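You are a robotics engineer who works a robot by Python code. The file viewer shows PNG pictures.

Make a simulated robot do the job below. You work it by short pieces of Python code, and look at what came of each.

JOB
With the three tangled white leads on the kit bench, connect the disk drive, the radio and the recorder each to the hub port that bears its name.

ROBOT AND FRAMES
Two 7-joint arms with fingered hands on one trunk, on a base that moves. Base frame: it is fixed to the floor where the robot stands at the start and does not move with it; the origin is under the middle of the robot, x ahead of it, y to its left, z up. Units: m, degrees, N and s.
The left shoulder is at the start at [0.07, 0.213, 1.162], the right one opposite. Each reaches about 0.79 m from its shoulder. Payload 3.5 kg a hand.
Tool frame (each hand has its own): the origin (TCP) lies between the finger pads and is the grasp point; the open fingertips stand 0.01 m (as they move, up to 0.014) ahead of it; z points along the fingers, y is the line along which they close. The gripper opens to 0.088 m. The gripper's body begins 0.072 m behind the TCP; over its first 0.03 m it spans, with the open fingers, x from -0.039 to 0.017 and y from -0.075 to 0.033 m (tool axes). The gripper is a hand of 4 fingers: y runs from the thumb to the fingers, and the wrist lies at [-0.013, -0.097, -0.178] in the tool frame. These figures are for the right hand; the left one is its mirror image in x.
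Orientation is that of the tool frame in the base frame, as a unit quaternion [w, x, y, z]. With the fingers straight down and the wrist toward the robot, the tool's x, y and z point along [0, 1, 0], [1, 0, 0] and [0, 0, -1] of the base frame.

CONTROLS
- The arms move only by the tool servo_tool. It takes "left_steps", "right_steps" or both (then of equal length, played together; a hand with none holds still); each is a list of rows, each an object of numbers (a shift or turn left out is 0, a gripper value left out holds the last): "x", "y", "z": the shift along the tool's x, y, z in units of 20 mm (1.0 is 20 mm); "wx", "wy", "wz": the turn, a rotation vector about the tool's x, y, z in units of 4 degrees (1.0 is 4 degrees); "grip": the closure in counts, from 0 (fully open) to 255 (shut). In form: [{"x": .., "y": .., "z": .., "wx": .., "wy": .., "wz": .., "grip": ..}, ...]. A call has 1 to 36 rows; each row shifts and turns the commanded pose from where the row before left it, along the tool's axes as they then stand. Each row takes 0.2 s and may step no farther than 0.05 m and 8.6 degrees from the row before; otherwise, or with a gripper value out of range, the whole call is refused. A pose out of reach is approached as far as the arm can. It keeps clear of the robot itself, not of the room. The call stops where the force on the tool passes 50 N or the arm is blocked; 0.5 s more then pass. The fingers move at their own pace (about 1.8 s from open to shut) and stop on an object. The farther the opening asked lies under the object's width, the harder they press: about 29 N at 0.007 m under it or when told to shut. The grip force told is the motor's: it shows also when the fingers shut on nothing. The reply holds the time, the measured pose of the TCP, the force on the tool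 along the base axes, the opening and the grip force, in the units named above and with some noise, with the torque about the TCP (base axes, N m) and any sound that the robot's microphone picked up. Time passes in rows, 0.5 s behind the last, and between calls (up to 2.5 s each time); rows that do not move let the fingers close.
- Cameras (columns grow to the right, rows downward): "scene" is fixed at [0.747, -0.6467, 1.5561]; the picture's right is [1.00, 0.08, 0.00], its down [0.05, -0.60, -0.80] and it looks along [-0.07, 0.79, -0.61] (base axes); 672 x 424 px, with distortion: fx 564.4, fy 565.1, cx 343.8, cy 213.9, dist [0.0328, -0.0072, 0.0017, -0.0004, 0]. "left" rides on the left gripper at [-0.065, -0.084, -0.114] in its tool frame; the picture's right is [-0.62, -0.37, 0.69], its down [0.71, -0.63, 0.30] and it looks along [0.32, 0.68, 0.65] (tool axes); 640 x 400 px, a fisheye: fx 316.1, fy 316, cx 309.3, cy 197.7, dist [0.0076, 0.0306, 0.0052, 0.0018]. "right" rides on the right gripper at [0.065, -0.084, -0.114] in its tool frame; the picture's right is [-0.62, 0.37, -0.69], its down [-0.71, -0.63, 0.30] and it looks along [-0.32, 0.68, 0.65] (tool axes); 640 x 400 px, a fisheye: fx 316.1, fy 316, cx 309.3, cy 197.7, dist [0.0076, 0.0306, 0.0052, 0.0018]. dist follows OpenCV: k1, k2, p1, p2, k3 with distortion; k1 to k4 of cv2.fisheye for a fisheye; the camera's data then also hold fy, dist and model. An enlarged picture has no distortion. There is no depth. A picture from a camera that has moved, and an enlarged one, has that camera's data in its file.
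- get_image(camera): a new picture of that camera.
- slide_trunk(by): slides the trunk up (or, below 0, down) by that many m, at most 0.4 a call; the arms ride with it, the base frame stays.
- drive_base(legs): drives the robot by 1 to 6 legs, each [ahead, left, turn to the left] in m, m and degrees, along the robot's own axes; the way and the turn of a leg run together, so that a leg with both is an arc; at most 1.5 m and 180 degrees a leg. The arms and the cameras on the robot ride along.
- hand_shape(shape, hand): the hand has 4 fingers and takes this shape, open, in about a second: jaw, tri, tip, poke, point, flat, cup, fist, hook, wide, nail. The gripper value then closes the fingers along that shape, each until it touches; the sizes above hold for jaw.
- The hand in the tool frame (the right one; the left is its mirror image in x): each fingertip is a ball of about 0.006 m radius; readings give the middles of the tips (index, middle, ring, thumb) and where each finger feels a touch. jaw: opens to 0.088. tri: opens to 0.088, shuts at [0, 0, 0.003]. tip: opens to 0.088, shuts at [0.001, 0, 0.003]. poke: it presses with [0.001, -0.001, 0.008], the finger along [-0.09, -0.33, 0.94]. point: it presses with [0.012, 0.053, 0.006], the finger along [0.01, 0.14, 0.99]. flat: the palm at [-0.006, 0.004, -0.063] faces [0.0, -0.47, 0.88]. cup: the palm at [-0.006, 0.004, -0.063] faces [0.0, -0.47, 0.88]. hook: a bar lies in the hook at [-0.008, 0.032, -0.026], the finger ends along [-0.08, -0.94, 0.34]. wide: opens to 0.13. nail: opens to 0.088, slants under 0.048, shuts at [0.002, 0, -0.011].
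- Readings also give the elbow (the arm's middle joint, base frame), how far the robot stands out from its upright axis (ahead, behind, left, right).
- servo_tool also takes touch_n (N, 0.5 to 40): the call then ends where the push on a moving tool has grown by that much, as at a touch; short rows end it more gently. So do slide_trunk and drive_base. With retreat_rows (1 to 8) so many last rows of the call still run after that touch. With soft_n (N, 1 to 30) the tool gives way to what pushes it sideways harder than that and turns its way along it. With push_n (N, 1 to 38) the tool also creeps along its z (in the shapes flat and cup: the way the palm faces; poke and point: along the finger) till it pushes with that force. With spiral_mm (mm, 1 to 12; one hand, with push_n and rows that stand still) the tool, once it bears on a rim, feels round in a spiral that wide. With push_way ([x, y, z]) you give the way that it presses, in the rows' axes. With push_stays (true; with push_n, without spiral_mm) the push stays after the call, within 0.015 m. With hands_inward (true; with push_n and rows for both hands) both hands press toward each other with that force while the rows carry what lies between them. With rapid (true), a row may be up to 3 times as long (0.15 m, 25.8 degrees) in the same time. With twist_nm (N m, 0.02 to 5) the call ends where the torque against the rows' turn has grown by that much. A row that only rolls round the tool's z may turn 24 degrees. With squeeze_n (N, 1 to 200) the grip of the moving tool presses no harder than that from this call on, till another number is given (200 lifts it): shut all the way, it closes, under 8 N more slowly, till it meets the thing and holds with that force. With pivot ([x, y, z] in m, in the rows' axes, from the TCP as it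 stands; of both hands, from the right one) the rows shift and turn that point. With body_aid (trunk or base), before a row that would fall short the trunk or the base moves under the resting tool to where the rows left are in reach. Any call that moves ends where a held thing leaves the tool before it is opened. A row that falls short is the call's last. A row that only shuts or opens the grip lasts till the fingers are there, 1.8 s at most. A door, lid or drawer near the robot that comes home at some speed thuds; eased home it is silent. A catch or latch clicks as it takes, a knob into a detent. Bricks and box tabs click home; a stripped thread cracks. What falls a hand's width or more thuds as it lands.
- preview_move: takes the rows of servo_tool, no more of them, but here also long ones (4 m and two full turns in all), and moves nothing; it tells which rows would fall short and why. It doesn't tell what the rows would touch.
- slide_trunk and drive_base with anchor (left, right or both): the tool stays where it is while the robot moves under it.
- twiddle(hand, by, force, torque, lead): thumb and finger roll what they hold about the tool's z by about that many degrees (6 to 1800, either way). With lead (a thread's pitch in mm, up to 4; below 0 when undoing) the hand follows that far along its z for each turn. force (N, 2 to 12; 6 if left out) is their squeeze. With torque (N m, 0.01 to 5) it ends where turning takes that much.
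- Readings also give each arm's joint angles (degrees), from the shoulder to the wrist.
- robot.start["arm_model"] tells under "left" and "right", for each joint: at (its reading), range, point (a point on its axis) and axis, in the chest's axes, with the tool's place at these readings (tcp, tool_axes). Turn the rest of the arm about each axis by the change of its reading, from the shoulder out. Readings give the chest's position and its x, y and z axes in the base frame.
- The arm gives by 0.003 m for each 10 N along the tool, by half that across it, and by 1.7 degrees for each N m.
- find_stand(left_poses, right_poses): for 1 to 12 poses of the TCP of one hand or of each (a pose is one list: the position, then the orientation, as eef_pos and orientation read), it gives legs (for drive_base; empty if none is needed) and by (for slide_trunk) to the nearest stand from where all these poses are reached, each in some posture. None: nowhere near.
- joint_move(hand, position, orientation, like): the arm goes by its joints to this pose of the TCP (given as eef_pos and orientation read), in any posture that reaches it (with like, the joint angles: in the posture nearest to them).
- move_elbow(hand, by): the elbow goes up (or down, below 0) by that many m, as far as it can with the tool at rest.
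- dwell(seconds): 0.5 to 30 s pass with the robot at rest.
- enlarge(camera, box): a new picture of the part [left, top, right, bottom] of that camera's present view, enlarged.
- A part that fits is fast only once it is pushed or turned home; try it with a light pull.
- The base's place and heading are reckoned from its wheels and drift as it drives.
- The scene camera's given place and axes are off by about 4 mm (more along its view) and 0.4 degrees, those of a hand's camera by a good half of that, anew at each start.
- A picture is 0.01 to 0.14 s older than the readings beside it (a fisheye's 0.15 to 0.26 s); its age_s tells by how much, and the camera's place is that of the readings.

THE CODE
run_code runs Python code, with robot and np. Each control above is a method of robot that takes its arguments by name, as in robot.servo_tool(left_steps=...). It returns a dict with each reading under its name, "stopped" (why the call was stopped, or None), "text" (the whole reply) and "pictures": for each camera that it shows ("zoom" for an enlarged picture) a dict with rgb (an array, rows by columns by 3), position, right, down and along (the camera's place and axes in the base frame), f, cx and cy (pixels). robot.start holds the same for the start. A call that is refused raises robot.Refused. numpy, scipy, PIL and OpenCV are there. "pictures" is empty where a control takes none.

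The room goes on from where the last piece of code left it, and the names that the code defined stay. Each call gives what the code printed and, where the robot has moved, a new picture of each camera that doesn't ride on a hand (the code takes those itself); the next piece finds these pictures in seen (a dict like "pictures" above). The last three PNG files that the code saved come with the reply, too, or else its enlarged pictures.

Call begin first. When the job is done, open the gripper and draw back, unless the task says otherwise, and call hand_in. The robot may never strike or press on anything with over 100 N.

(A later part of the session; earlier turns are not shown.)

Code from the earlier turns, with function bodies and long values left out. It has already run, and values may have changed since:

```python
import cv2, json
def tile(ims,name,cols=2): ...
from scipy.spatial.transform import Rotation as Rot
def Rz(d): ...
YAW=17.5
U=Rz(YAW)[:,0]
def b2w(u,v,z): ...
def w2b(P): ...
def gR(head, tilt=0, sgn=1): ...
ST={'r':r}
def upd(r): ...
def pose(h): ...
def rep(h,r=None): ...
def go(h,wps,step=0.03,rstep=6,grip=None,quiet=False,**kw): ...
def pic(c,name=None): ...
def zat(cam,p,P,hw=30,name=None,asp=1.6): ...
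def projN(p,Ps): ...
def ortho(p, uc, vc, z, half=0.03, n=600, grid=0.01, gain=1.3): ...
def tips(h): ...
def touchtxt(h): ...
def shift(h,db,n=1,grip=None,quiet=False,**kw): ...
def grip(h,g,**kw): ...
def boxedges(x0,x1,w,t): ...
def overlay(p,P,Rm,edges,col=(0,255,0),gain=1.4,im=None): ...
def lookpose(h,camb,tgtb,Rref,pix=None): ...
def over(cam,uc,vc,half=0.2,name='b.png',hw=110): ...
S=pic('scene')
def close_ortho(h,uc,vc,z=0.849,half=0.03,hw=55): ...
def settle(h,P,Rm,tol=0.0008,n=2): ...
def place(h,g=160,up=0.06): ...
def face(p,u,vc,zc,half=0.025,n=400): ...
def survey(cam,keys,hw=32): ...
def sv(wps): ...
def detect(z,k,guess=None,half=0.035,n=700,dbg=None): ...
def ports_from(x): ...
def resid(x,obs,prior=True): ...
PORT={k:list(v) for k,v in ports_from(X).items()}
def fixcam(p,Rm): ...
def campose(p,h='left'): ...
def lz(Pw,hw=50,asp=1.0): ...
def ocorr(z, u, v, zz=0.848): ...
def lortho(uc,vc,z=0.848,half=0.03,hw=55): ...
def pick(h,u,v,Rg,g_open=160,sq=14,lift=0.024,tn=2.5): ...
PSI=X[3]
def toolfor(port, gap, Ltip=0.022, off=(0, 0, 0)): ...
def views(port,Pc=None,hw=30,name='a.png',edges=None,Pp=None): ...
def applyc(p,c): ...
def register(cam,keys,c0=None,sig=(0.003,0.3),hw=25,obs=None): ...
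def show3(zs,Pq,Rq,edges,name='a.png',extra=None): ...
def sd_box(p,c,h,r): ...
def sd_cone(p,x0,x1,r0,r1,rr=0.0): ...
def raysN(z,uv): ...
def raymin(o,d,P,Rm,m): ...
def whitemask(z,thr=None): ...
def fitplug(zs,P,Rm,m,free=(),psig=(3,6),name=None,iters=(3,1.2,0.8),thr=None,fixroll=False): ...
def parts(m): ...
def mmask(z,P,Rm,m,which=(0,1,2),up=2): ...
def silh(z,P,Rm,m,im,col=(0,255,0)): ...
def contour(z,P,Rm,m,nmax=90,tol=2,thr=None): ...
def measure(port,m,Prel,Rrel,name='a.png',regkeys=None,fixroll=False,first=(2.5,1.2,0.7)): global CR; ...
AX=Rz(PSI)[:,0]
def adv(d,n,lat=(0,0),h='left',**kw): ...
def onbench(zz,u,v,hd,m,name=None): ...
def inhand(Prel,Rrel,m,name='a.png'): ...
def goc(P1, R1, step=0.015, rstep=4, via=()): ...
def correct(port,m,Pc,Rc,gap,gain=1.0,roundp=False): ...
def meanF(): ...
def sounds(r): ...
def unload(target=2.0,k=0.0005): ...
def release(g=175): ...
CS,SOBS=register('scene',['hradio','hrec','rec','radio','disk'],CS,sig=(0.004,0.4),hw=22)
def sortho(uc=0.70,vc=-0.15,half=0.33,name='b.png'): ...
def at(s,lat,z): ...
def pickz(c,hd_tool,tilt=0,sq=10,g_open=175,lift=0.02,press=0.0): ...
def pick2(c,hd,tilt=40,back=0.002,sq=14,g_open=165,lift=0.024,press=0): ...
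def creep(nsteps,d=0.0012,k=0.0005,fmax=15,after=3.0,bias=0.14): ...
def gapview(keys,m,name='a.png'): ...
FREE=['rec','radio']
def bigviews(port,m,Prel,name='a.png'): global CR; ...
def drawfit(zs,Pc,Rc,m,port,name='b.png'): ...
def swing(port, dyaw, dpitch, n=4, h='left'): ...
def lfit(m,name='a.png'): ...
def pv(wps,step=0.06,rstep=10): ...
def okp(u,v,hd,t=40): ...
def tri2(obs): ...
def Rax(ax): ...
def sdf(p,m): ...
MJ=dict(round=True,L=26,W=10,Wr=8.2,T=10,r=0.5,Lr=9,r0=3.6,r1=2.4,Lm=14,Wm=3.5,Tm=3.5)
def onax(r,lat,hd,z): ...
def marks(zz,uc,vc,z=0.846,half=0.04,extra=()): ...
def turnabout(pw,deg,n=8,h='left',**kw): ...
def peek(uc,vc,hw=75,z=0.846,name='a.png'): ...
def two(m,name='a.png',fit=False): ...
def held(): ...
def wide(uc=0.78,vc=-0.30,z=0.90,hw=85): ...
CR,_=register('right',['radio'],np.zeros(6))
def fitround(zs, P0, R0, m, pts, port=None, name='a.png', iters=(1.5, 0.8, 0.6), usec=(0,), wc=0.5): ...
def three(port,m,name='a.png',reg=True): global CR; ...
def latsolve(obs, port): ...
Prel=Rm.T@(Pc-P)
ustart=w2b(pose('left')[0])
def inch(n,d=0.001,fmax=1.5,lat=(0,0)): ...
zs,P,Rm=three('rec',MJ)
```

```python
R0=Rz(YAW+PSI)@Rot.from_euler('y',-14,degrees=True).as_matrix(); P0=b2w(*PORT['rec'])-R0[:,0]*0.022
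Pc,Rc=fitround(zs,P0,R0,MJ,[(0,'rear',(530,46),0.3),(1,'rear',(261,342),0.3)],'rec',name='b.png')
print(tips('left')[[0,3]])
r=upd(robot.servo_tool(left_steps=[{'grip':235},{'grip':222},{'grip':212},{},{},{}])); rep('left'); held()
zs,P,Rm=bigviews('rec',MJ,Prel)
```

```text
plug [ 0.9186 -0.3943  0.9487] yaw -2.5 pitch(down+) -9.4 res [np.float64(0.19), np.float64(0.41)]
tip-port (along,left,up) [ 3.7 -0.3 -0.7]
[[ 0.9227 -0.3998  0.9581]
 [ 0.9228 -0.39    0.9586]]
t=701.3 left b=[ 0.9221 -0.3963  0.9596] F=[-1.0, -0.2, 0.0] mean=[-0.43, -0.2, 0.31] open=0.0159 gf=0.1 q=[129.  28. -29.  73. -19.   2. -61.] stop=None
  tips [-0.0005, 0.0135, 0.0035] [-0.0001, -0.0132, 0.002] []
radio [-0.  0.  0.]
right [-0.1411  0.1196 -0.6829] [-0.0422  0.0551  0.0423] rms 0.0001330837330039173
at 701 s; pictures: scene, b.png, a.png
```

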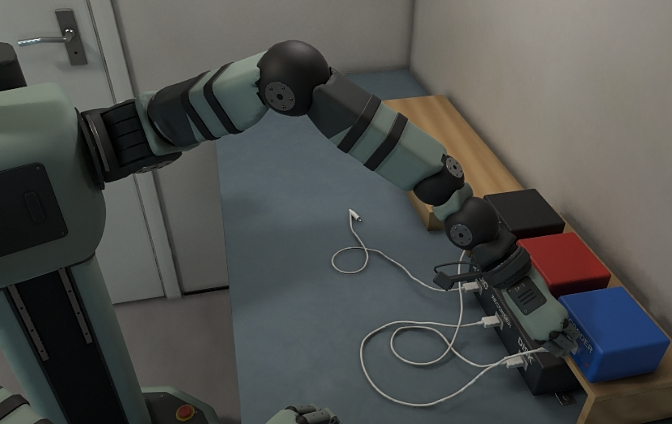

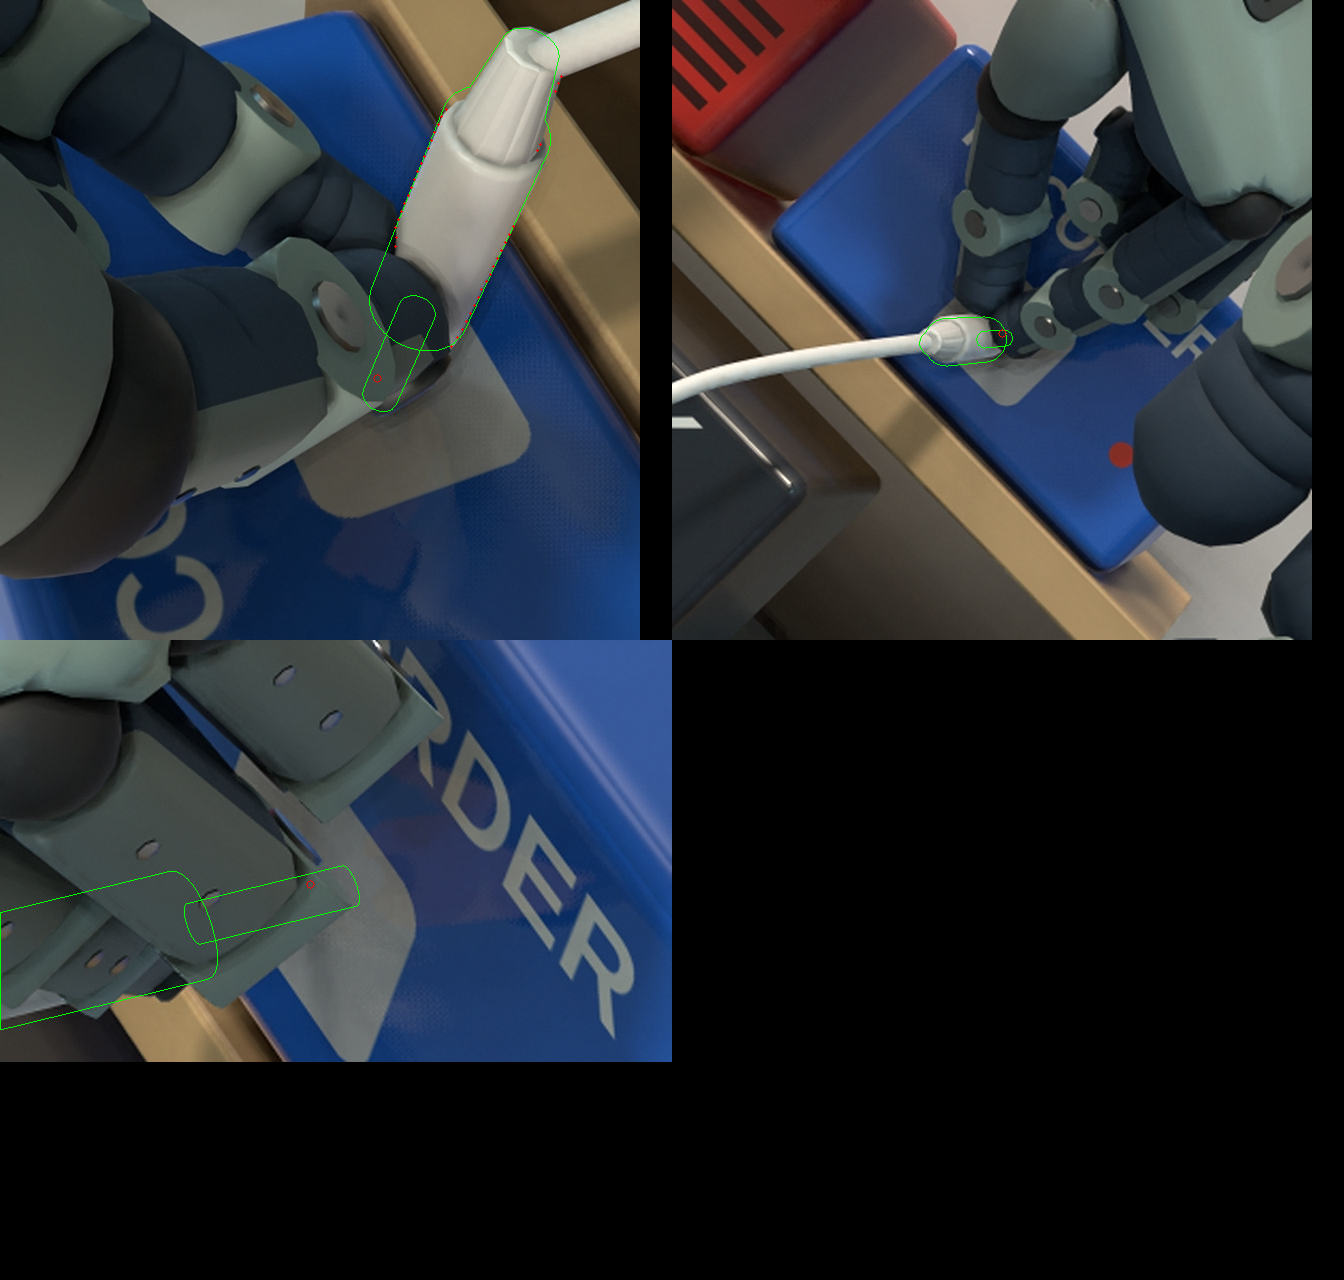

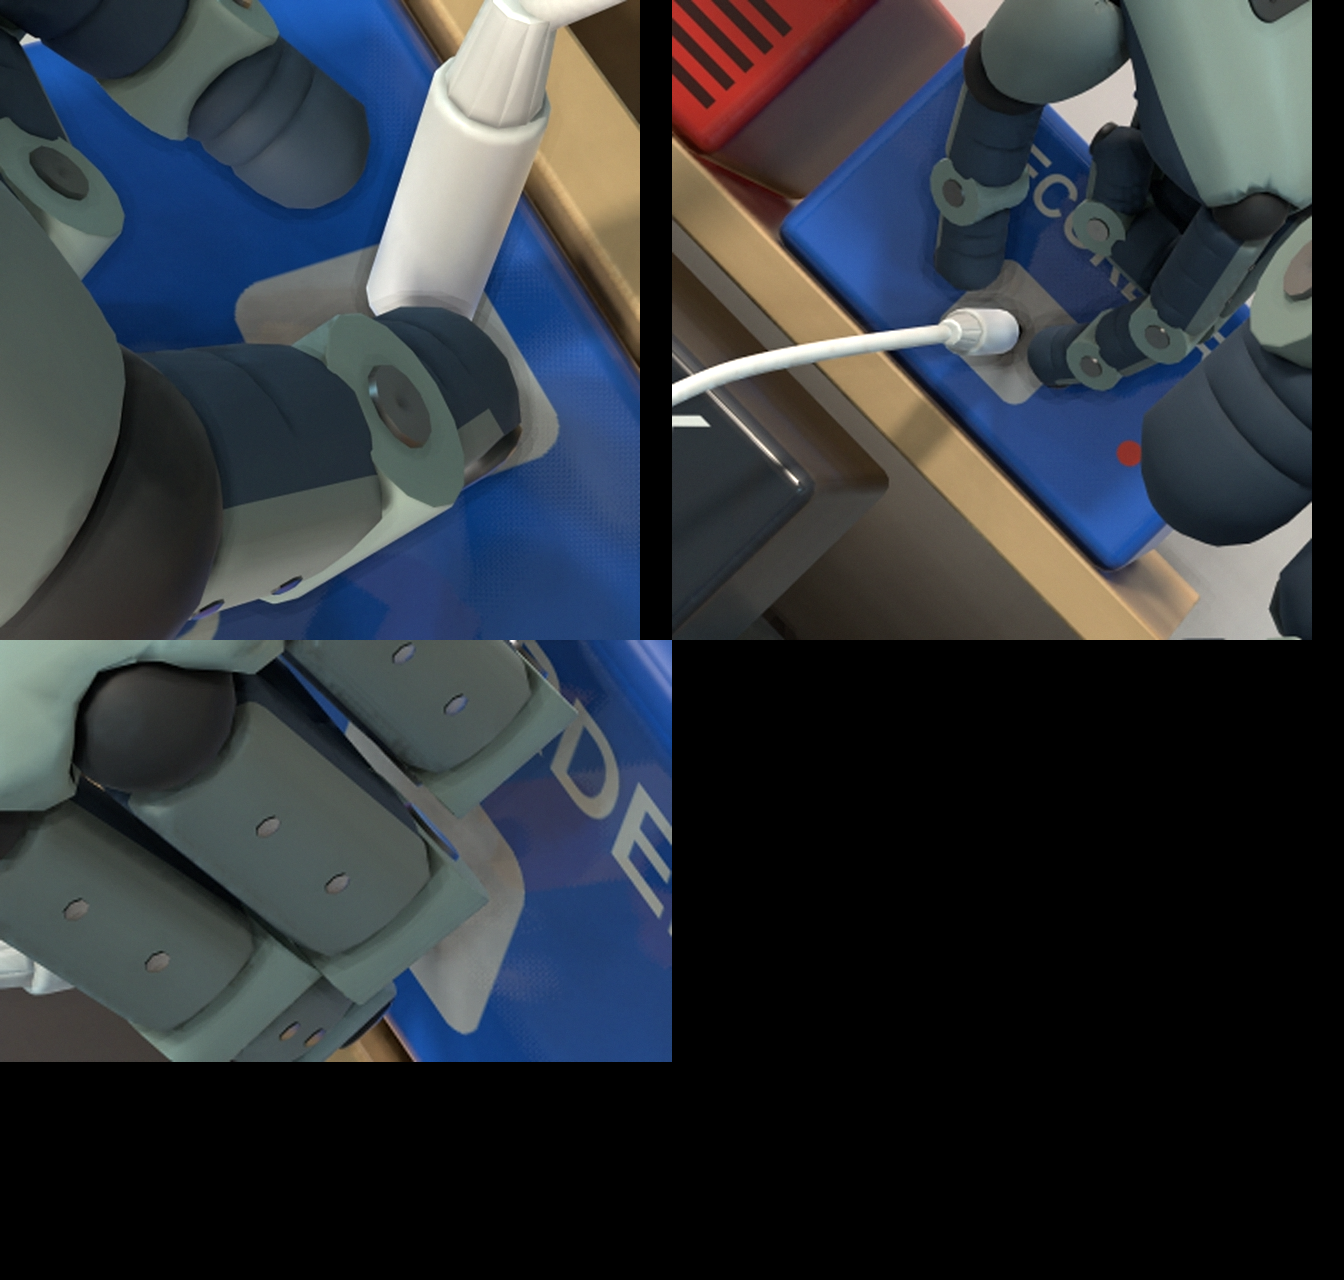

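```python
def fitin(port,m,depth,pitch=-6,yaw=0,name='b.png'):
    # plug resting in the socket: fit from the left and right outlines, pin through the mouth
    global CR
    keys=[k for k in FREE if k!=port]
    if keys: CR,_=register('right',keys,CR,sig=(0.002,0.3))
    R0=Rz(YAW+PSI+yaw)@Rot.from_euler('y',pitch,degrees=True).as_matrix(); P0=b2w(*PORT[port])-R0[:,0]*((m['L']/2+m['Lm'])/1000-depth)
    z1=lz(P0,55); z2=applyc(zat('right',applyc(pic('right'),CR),P0,13,asp=1.0),CR); z3=applyc(zat('scene',applyc(S,CS),P0+U*0.005,16),CS)
    zs=[z1,z2,z3]; Pc,Rc=fitround(zs,P0,R0,m,[],port,name=name,iters=(2,1,0.6),usec=(0,1)); return Pc,Rc,zs
Pc,Rc,zs=fitin('rec',MJ,0.004,-7,-1)
P,Rm=zs[0]['tool']; print('in tool',np.round(Rm.T@(Pc-P)*1000,1))
```

```text
radio [-0.  0. -0.]
right [-0.1397  0.1178 -0.6846] [-0.0425  0.0554  0.0418] rms 3.627159113799915e-05
plug [ 0.9199 -0.3938  0.9504] yaw -1.3 pitch(down+) -7.4 res []
tip-port (along,left,up) [5.1 0.7 0.1]
in tool [-6.  -1.3  5.2]
at 701 s; pictures: b.png
```

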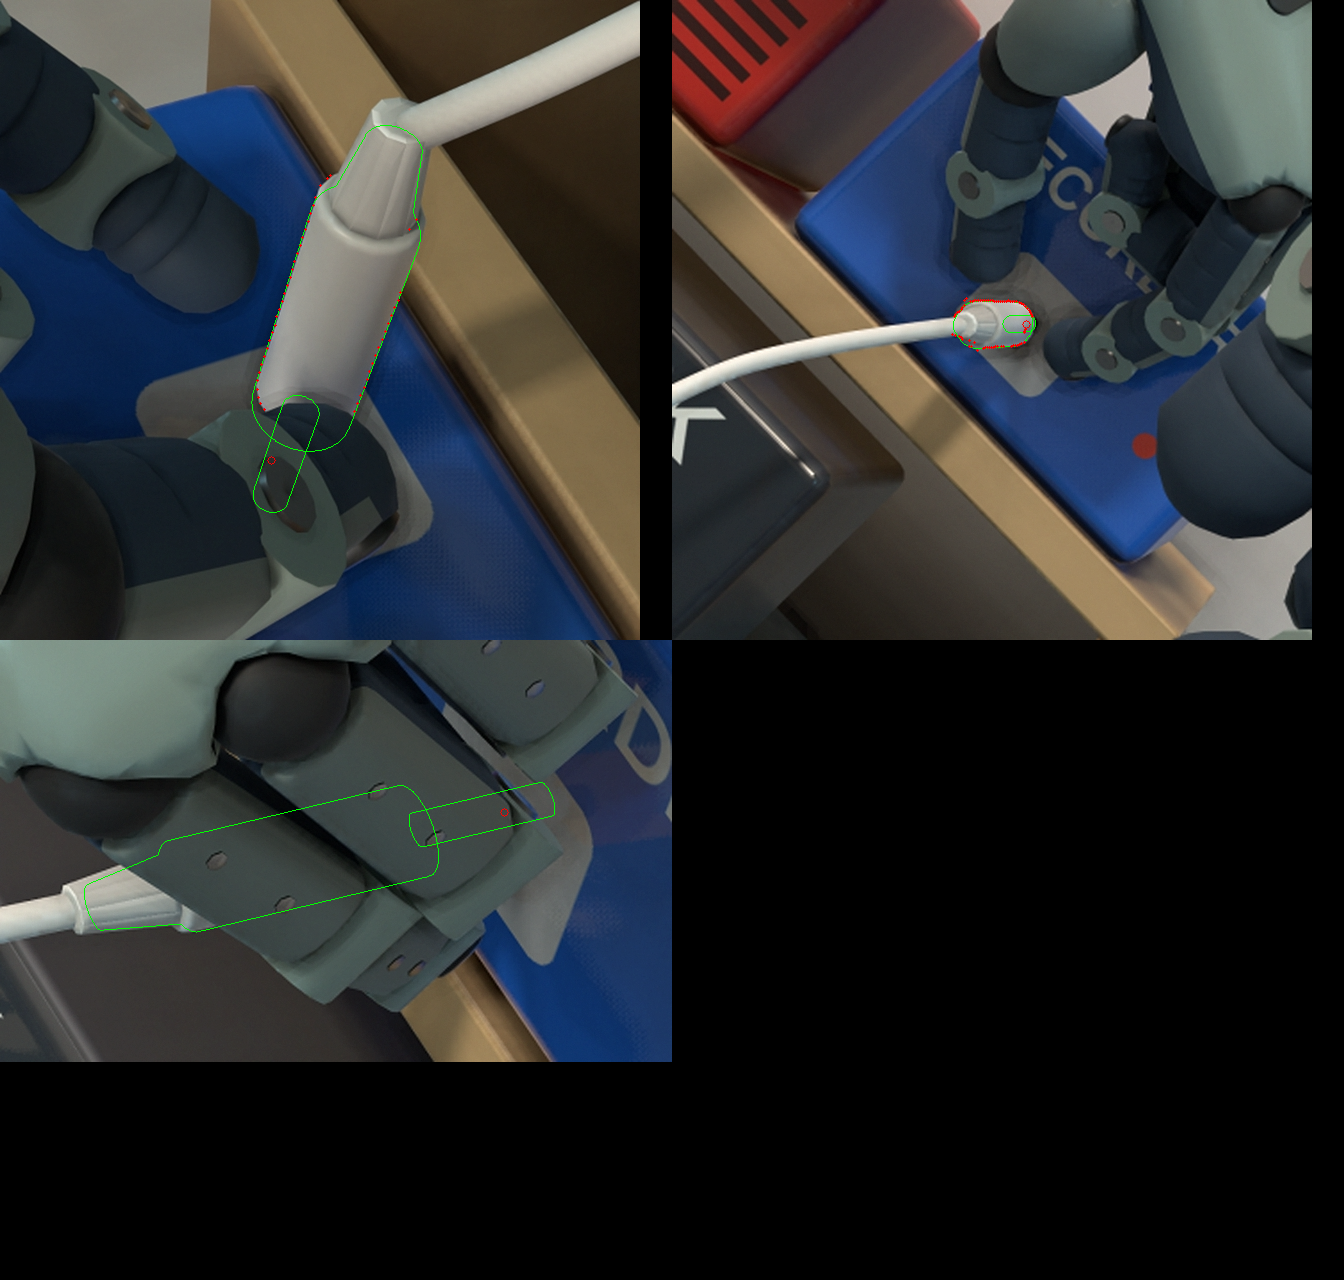

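```python
Pc=Pc-Rc[:,0]*0.0015
tgt=Pc-Rc[:,0]*0.004; d=tgt-(P+Rm@np.array([0,-0.0003,0.002])); print(w2b(d)*1000)
shift('left',w2b(d),n=4,touch_n=1.5); upd(robot.dwell(seconds=0.5))
z1=lz(Pc,55); P,Rm=z1['tool']; print('in tool',np.round(Rm.T@(tgt-P)*1000,1))
z2=applyc(zat('right',applyc(pic('right'),CR),Pc,10,asp=1.0),CR)
ims=[]
for z in (z1,z2):
    im=silh(z,Pc,Rc,MJ,np.clip(z['rgb']*1.4,0,255).astype(np.uint8))
    for q in projN(z,np.array([P+Rm@np.array(ST['r']['left_fingertips'][i]) for i in (0,3)]+[tgt])): cv2.circle(im,(int(q[0]),int(q[1])),3,(255,0,0),-1)
    ims.append(im)
tile(ims,'a.png')
```

```text
[-7.9329  1.0796 -7.0542]
t=702.6 left b=[ 0.9131 -0.395   0.9527] F=[0.0, 0.0, -0.1] mean=None open=0.0159 gf=0.0 q=[129.  28. -29.  75. -19.   4. -61.] stop=None
in tool [-0.5 -1.6  3.2]
at 703 s; pictures: scene, a.png
```

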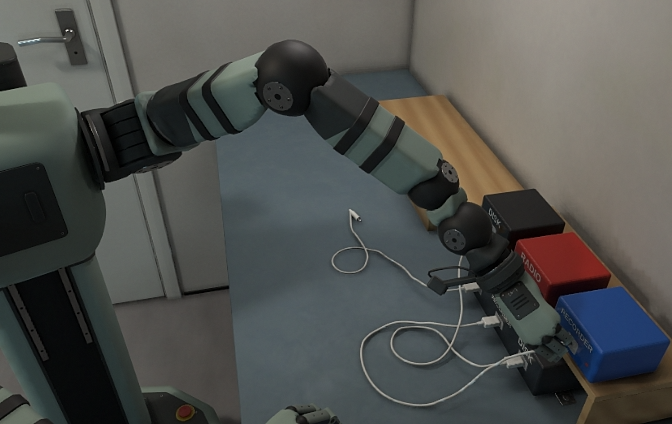

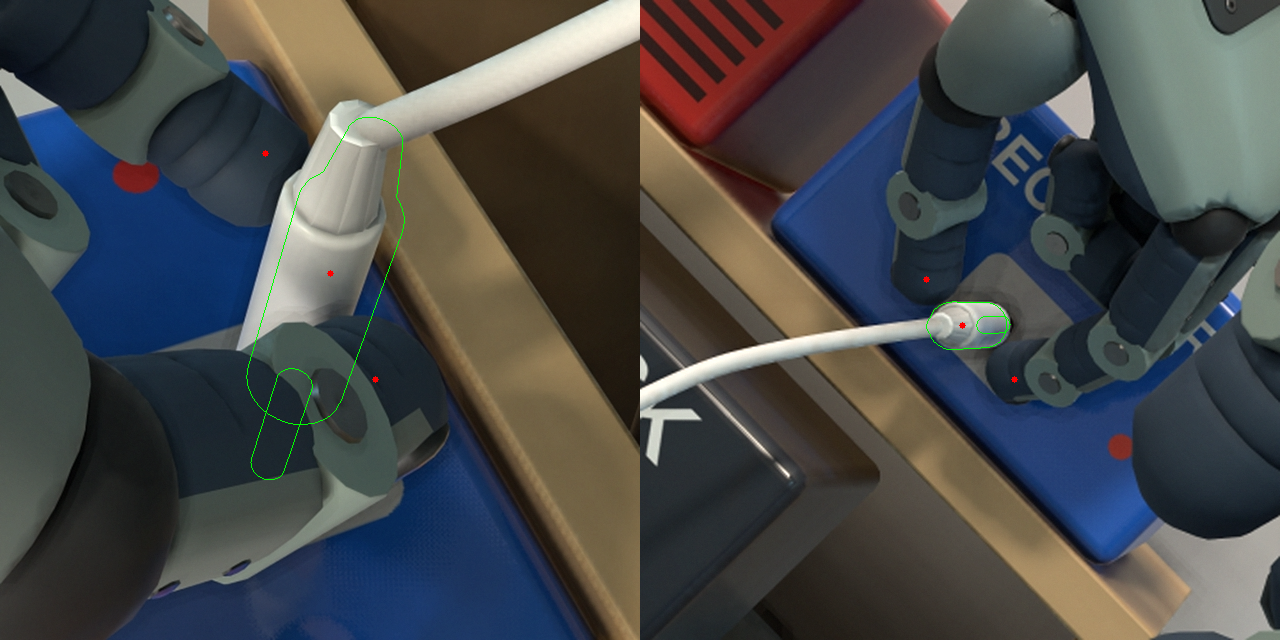

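```python
shift('left',(0,0.0012,0),n=1,quiet=True)
grip('left',255,squeeze_n=3); held()
Prel=Rm.T@(Pc-P)+np.array([0,0.0012,0]); Rrel=Rm.T@Rc
swing('rec',1.5,6.0,n=4); held()
def rview(port,m,name='a.png'):
    z1=lz(pose('left')[0]+U*0.004,55); P,Rm=z1['tool']; Pq=P+Rm@Prel
    z2=applyc(zat('right',applyc(pic('right'),CR),Pq+U*0.008,10,asp=1.0),CR)
    z3=applyc(zat('scene',applyc(S,CS),Pq+U*0.012,16),CS)
    zs=[z1,z2,z3]; ims=[]
    for z in zs:
        im=np.clip(z['rgb']*1.4,0,255).astype(np.uint8)
        A=b2w(*PORT[port]); q=projN(z,np.array([A,A-Rz(YAW+PSI)[:,0]*0.045])); cv2.line(im,tuple(int(x) for x in q[0]),tuple(int(x) for x in q[1]),(255,0,0),1); ims.append(im)
    tile(ims,name); return zs,P,Rm
for sq in (6,10):
    grip('left',255,squeeze_n=sq); upd(robot.dwell(seconds=0.6)); held(); print(meanF())
zs,P,Rm=rview('rec',MJ)
```

```text
t=705.1 left b=[ 0.9137 -0.3939  0.9521] F=[-0.5, -1.1, 1.0] mean=[0.01, -0.31, 0.14] open=0.0066 gf=2.4 q=[129.  28. -29.  75. -19.   4. -62.] stop=None
[[-0.0009, 0.0094, 0.0046], [0.0074, -0.0032, -0.0434], [0.021, -0.0058, -0.0495], [0.0003, -0.0096, 0.0026]] ['left_touch: [[-0.0016, 0.0051, 0.0043], -, -, [-0.0011, -0.0044, 0.0023]]']
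  tips [-0.0009, 0.0094, 0.0046] [0.0003, -0.0096, 0.0026] ['left_touch: [[-0.0016, 0.0051, 0.0043], -, -, [-0.0011, -0.0044, 0.0023]]']
swing F [-1.2 -0.2 -0. ] [-0.02, 0.02, -0.04] None []
  tips [-0.0017, 0.0087, 0.0027] [0.0003, -0.0096, 0.0026] ['left_touch: [[-0.0008, 0.0046, 0.0036], -, -, [-0.0012, -0.0047, 0.0032]]']
t=707.4 left b=[ 0.9144 -0.3955  0.955 ] F=[-1.0, -0.6, -0.5] mean=[-0.55, -0.5, -0.05] open=0.0078 gf=6.3 q=[129.  30. -28.  70. -20.  -4. -58.] stop=None
[[-0.0013, 0.0082, 0.0035], [0.0066, -0.0031, -0.0483], [0.021, -0.0026, -0.0545], [0.0003, -0.0096, 0.0026]] ['left_touch: [[-0.0007, 0.0047, 0.0027], -, -, [-0.0014, -0.004, 0.0035]]']
  tips [-0.0013, 0.0082, 0.0035] [0.0003, -0.0096, 0.0026] ['left_touch: [[-0.0004, 0.0045, 0.0025], -, -, [-0.0007, -0.0034, 0.0032]]']
[-1.2307 -0.368   0.13  ]
t=708.7 left b=[ 0.9143 -0.3955  0.9549] F=[-0.5, 0.1, -0.5] mean=[-0.9, -0.36, -0.47] open=0.0072 gf=10.0 q=[129.  30. -28.  70. -20.  -4. -58.] stop=None
[[-0.0013, 0.0082, 0.0035], [0.0074, -0.0024, -0.049], [0.0215, -0.0037, -0.0546], [0.0, -0.0077, 0.0018]] ['left_touch: [[-0.0006, 0.0044, 0.0031], -, -, [-0.0014, -0.0044, 0.0017]]']
  tips [-0.0013, 0.0082, 0.0035] [0.0, -0.0077, 0.0018] ['left_touch: [[-0.001, 0.0046, 0.0029], -, -, [-0.0016, -0.0042, 0.002]]']
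[-1.139  -0.3777 -0.01  ]
at 709 s; pictures: scene, a.png
```

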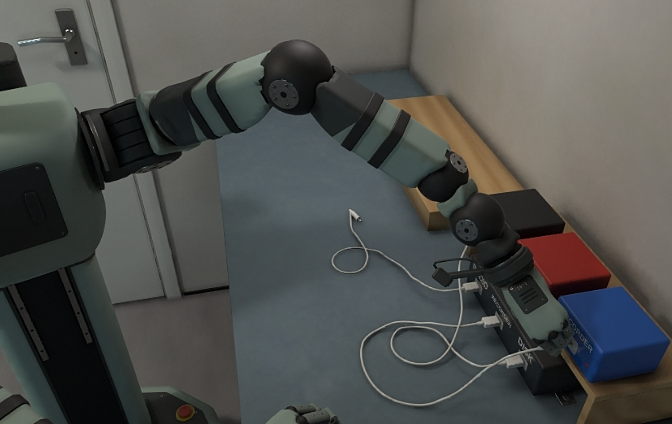

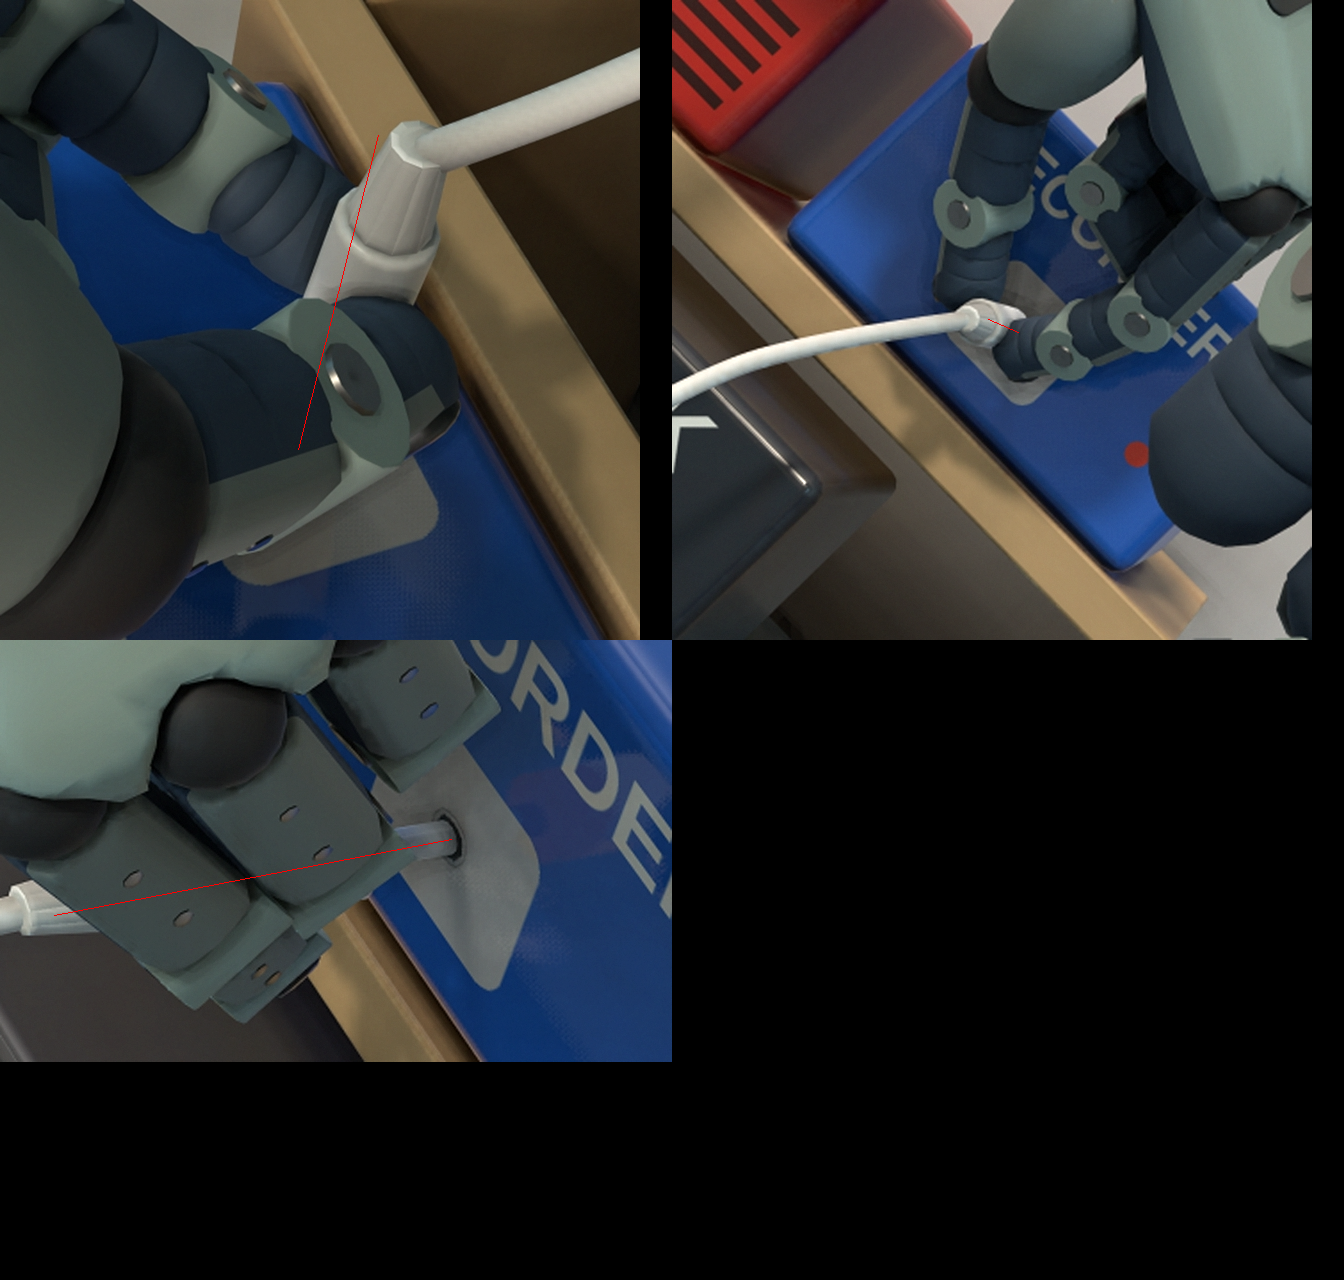

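```python
adv(0.0,2,lat=(-0.0012,0.0014))
grip('left',255,squeeze_n=16); upd(robot.dwell(seconds=0.6)); held(); print(meanF())
ustart=w2b(pose('left')[0])
inch(8,fmax=7)
zs,P,Rm=rview('rec',MJ)
```

```text
t=710.7 left b=[ 0.9138 -0.3967  0.9576] F=[0.4, 0.4, -0.1] mean=None open=0.007 gf=10.2 q=[129.  30. -28.  70. -20.  -4. -58.] stop=None
    [[-0.0013, 0.0082, 0.0035], [0.0074, -0.0024, -0.049], [0.0215, -0.0037, -0.0546], [0.0, -0.0077, 0.0018]] ['left_touch: [[-0.0008, 0.0043, 0.0039], -, -, [-0.0012, -0.0035, 0.0029]]'] []
t=712.5 left b=[ 0.9135 -0.3971  0.9579] F=[-0.6, 0.4, -0.2] mean=[-0.04, -0.15, -0.08] open=0.0049 gf=7.2 q=[129.  30. -28.  70. -20.  -4. -58.] stop=None
[[-0.001, 0.0072, 0.0028], [0.0073, -0.0028, -0.0497], [0.0205, -0.0033, -0.0555], [-0.0015, -0.0085, 0.003]] ['left_touch: [[-0.0022, 0.0037, 0.0046], -, -, [-0.0023, -0.005, 0.0038]]']
  tips [-0.001, 0.0072, 0.0028] [-0.0015, -0.0085, 0.003] ['left_touch: [[-0.002, 0.0044, 0.0056], -, -, [-0.0019, -0.005, 0.0044]]']
[-1.4448  0.2521 -0.46  ]
0 [ 0.7  0.4 -0.1] F [-2.  -0.3  0. ] [-0.001, 0.0072, 0.0028] [-0.0015, -0.0085, 0.003] ['left_touch: [[-0.0023, 0.0034, 0.0046], -, -, [-0.0018, -0.0052, 0.0042]]'] None []
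1 [ 1.6  0.4 -0.3] F [-2.  -0.2  0. ] [-0.0022, 0.0074, 0.0032] [-0.0001, -0.0074, 0.0016] ['left_touch: [[-0.0029, 0.0032, 0.0056], -, -, [-0.0021, -0.0049, 0.0042]]'] None []
2 [ 4.5  0.4 -0.3] F [-1.9 -0.2  0.2] [-0.001, 0.0026, 0.0018] [0.0017, -0.0034, 0.0007] [] None []
3 [ 4.9  0.1 -0.4] F [-0.2 -0.1  1.1] [-0.0028, 0.0043, 0.0018] [0.0017, -0.0016, 0.0011] [] stopped in row 3 (left hand): the held thing left the tool; the commanded pose is now the measured one []
at 718 s; pictures: scene, a.png
```

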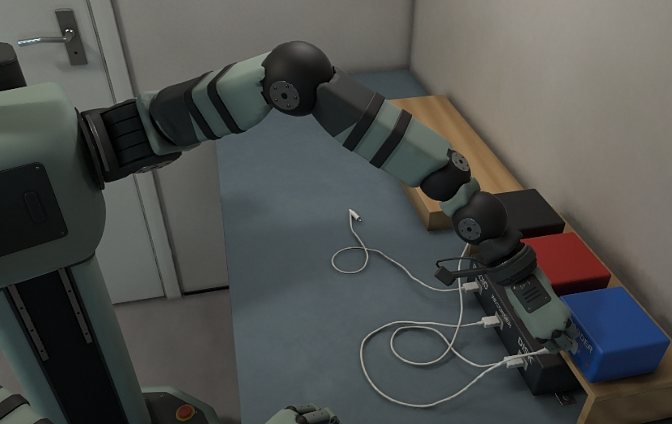

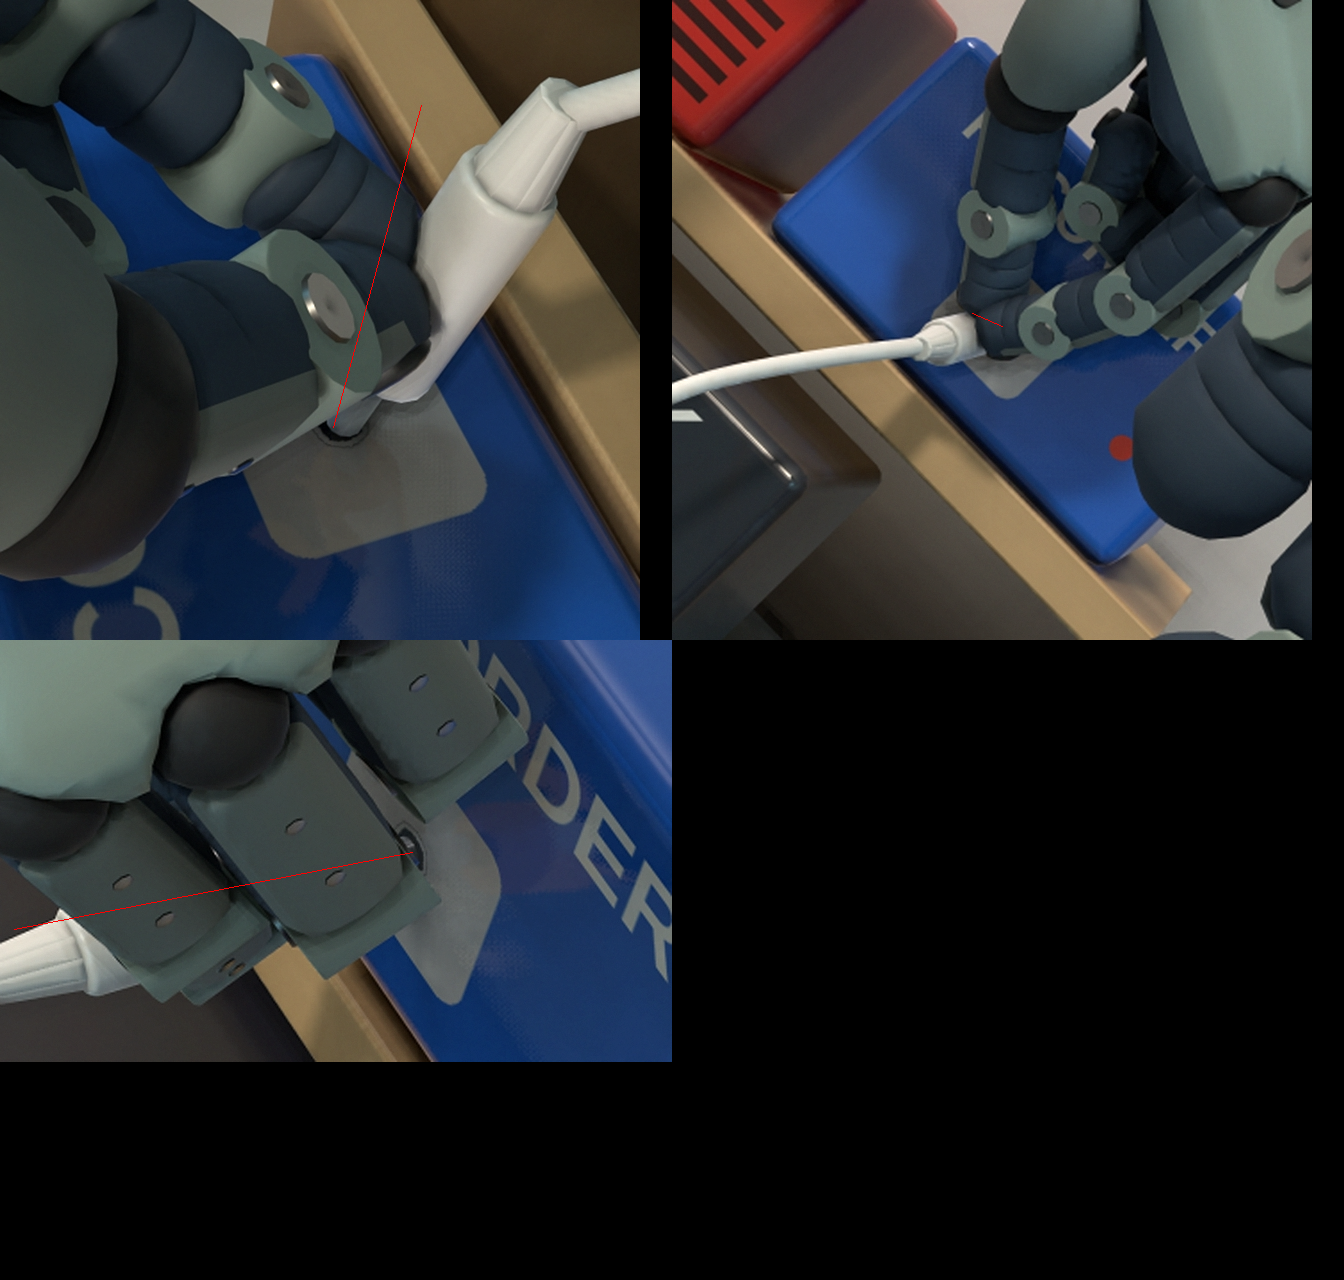

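```python
R0=Rz(YAW+PSI-4)@Rot.from_euler('y',-15,degrees=True).as_matrix(); P0=b2w(*PORT['rec'])-R0[:,0]*0.025
Pc,Rc=fitround(zs,P0,R0,MJ,[(0,'rear',(563,100),0.3),(1,'rear',(249,349),0.3)],'rec',name='b.png',usec=(0,1))
print('in tool',np.round(Rm.T@(Pc-P)*1000,1))
```

```text
plug [ 0.9183 -0.3941  0.9474] yaw -1.5 pitch(down+) -14.7 res [np.float64(0.35), np.float64(0.34)]
tip-port (along,left,up) [2.8 0.4 0.5]
in tool [-4.2 -1.3  8.5]
at 718 s; pictures: b.png
```

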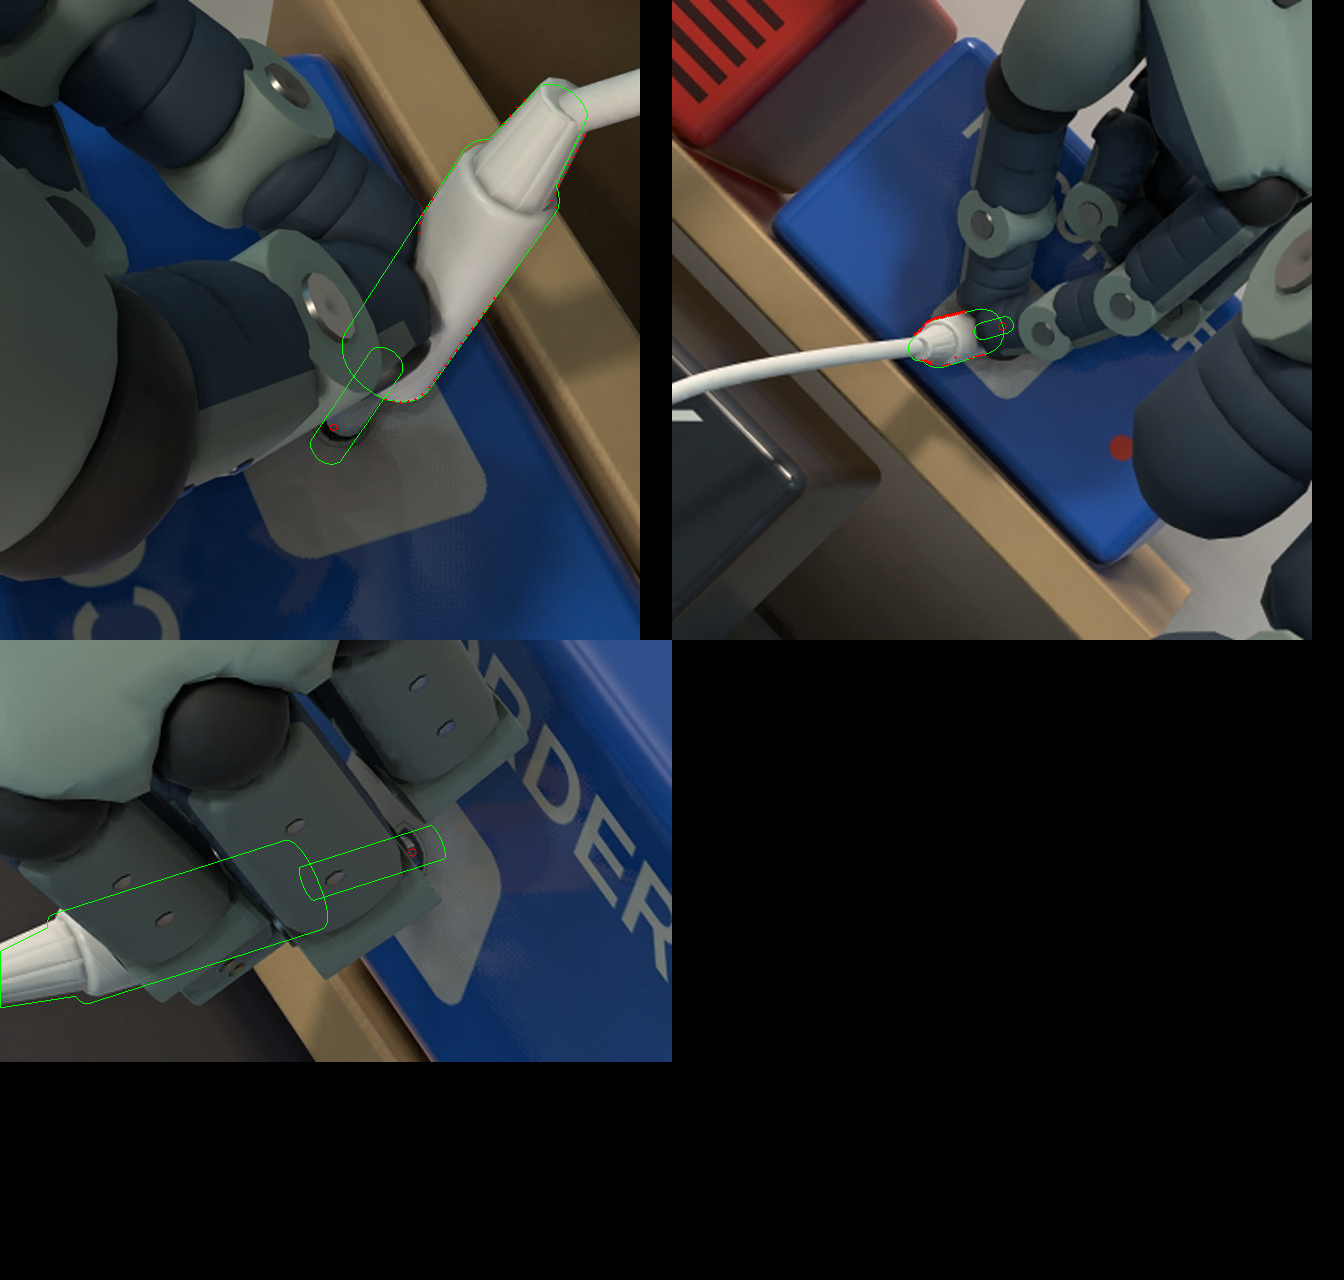

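```python
r=upd(robot.servo_tool(left_steps=[{'grip':235},{'grip':222},{'grip':212},{},{}],squeeze_n=3)); held()
Pc,Rc,zs=fitin('rec',MJ,0.0028,-12,-2)
e=Rz(YAW+PSI).T@(Pc+Rc[:,0]*0.027-b2w(*PORT['rec']))
if np.abs(e[1:]).max()<0.002:
    Pc=Pc-Rc[:,0]*(e[0]-0.0028)
    P,Rm=zs[0]['tool']; Rg=gR(0,50)
    tgt=Pc-Rc[:,0]*0.003; Pt=tgt-Rg@np.array([0.0008,-0.0003,0.0008])
    P0_,R0_=pose('left'); go('left',[(Pt+(P0_-P)*0.7,Rg)],step=0.004,rstep=4,quiet=True); upd(robot.dwell(seconds=0.5))
    z1=lz(Pc,55); P,Rm=z1['tool']; print('in tool',np.round(Rm.T@(tgt-P)*1000,1))
    z2=applyc(zat('right',applyc(pic('right'),CR),Pc,10,asp=1.0),CR)
    ims=[]
    for z in (z1,z2):
        im=silh(z,Pc,Rc,MJ,np.clip(z['rgb']*1.4,0,255).astype(np.uint8))
        for q in projN(z,np.array([P+Rm@np.array(ST['r']['left_fingertips'][i]) for i in (0,3)]+[tgt])): cv2.circle(im,(int(q[0]),int(q[1])),3,(255,0,0),-1)
        ims.append(im)
    tile(ims,'a.png')
```

```text
tips [0.0003, 0.0129, 0.0027] [0.0007, -0.0132, 0.002] []
radio [-0. -0.  0.]
right [-0.1483  0.1272 -0.6989] [-0.0443  0.0578  0.0445] rms 0.0002482842245465647
plug [ 0.9196 -0.394   0.9505] yaw -1.4 pitch(down+) -7.6 res []
tip-port (along,left,up) [4.8 0.4 0.3]
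in tool [-1.3 -1.2  0.9]
at 721 s; pictures: scene, b.png, a.png
```

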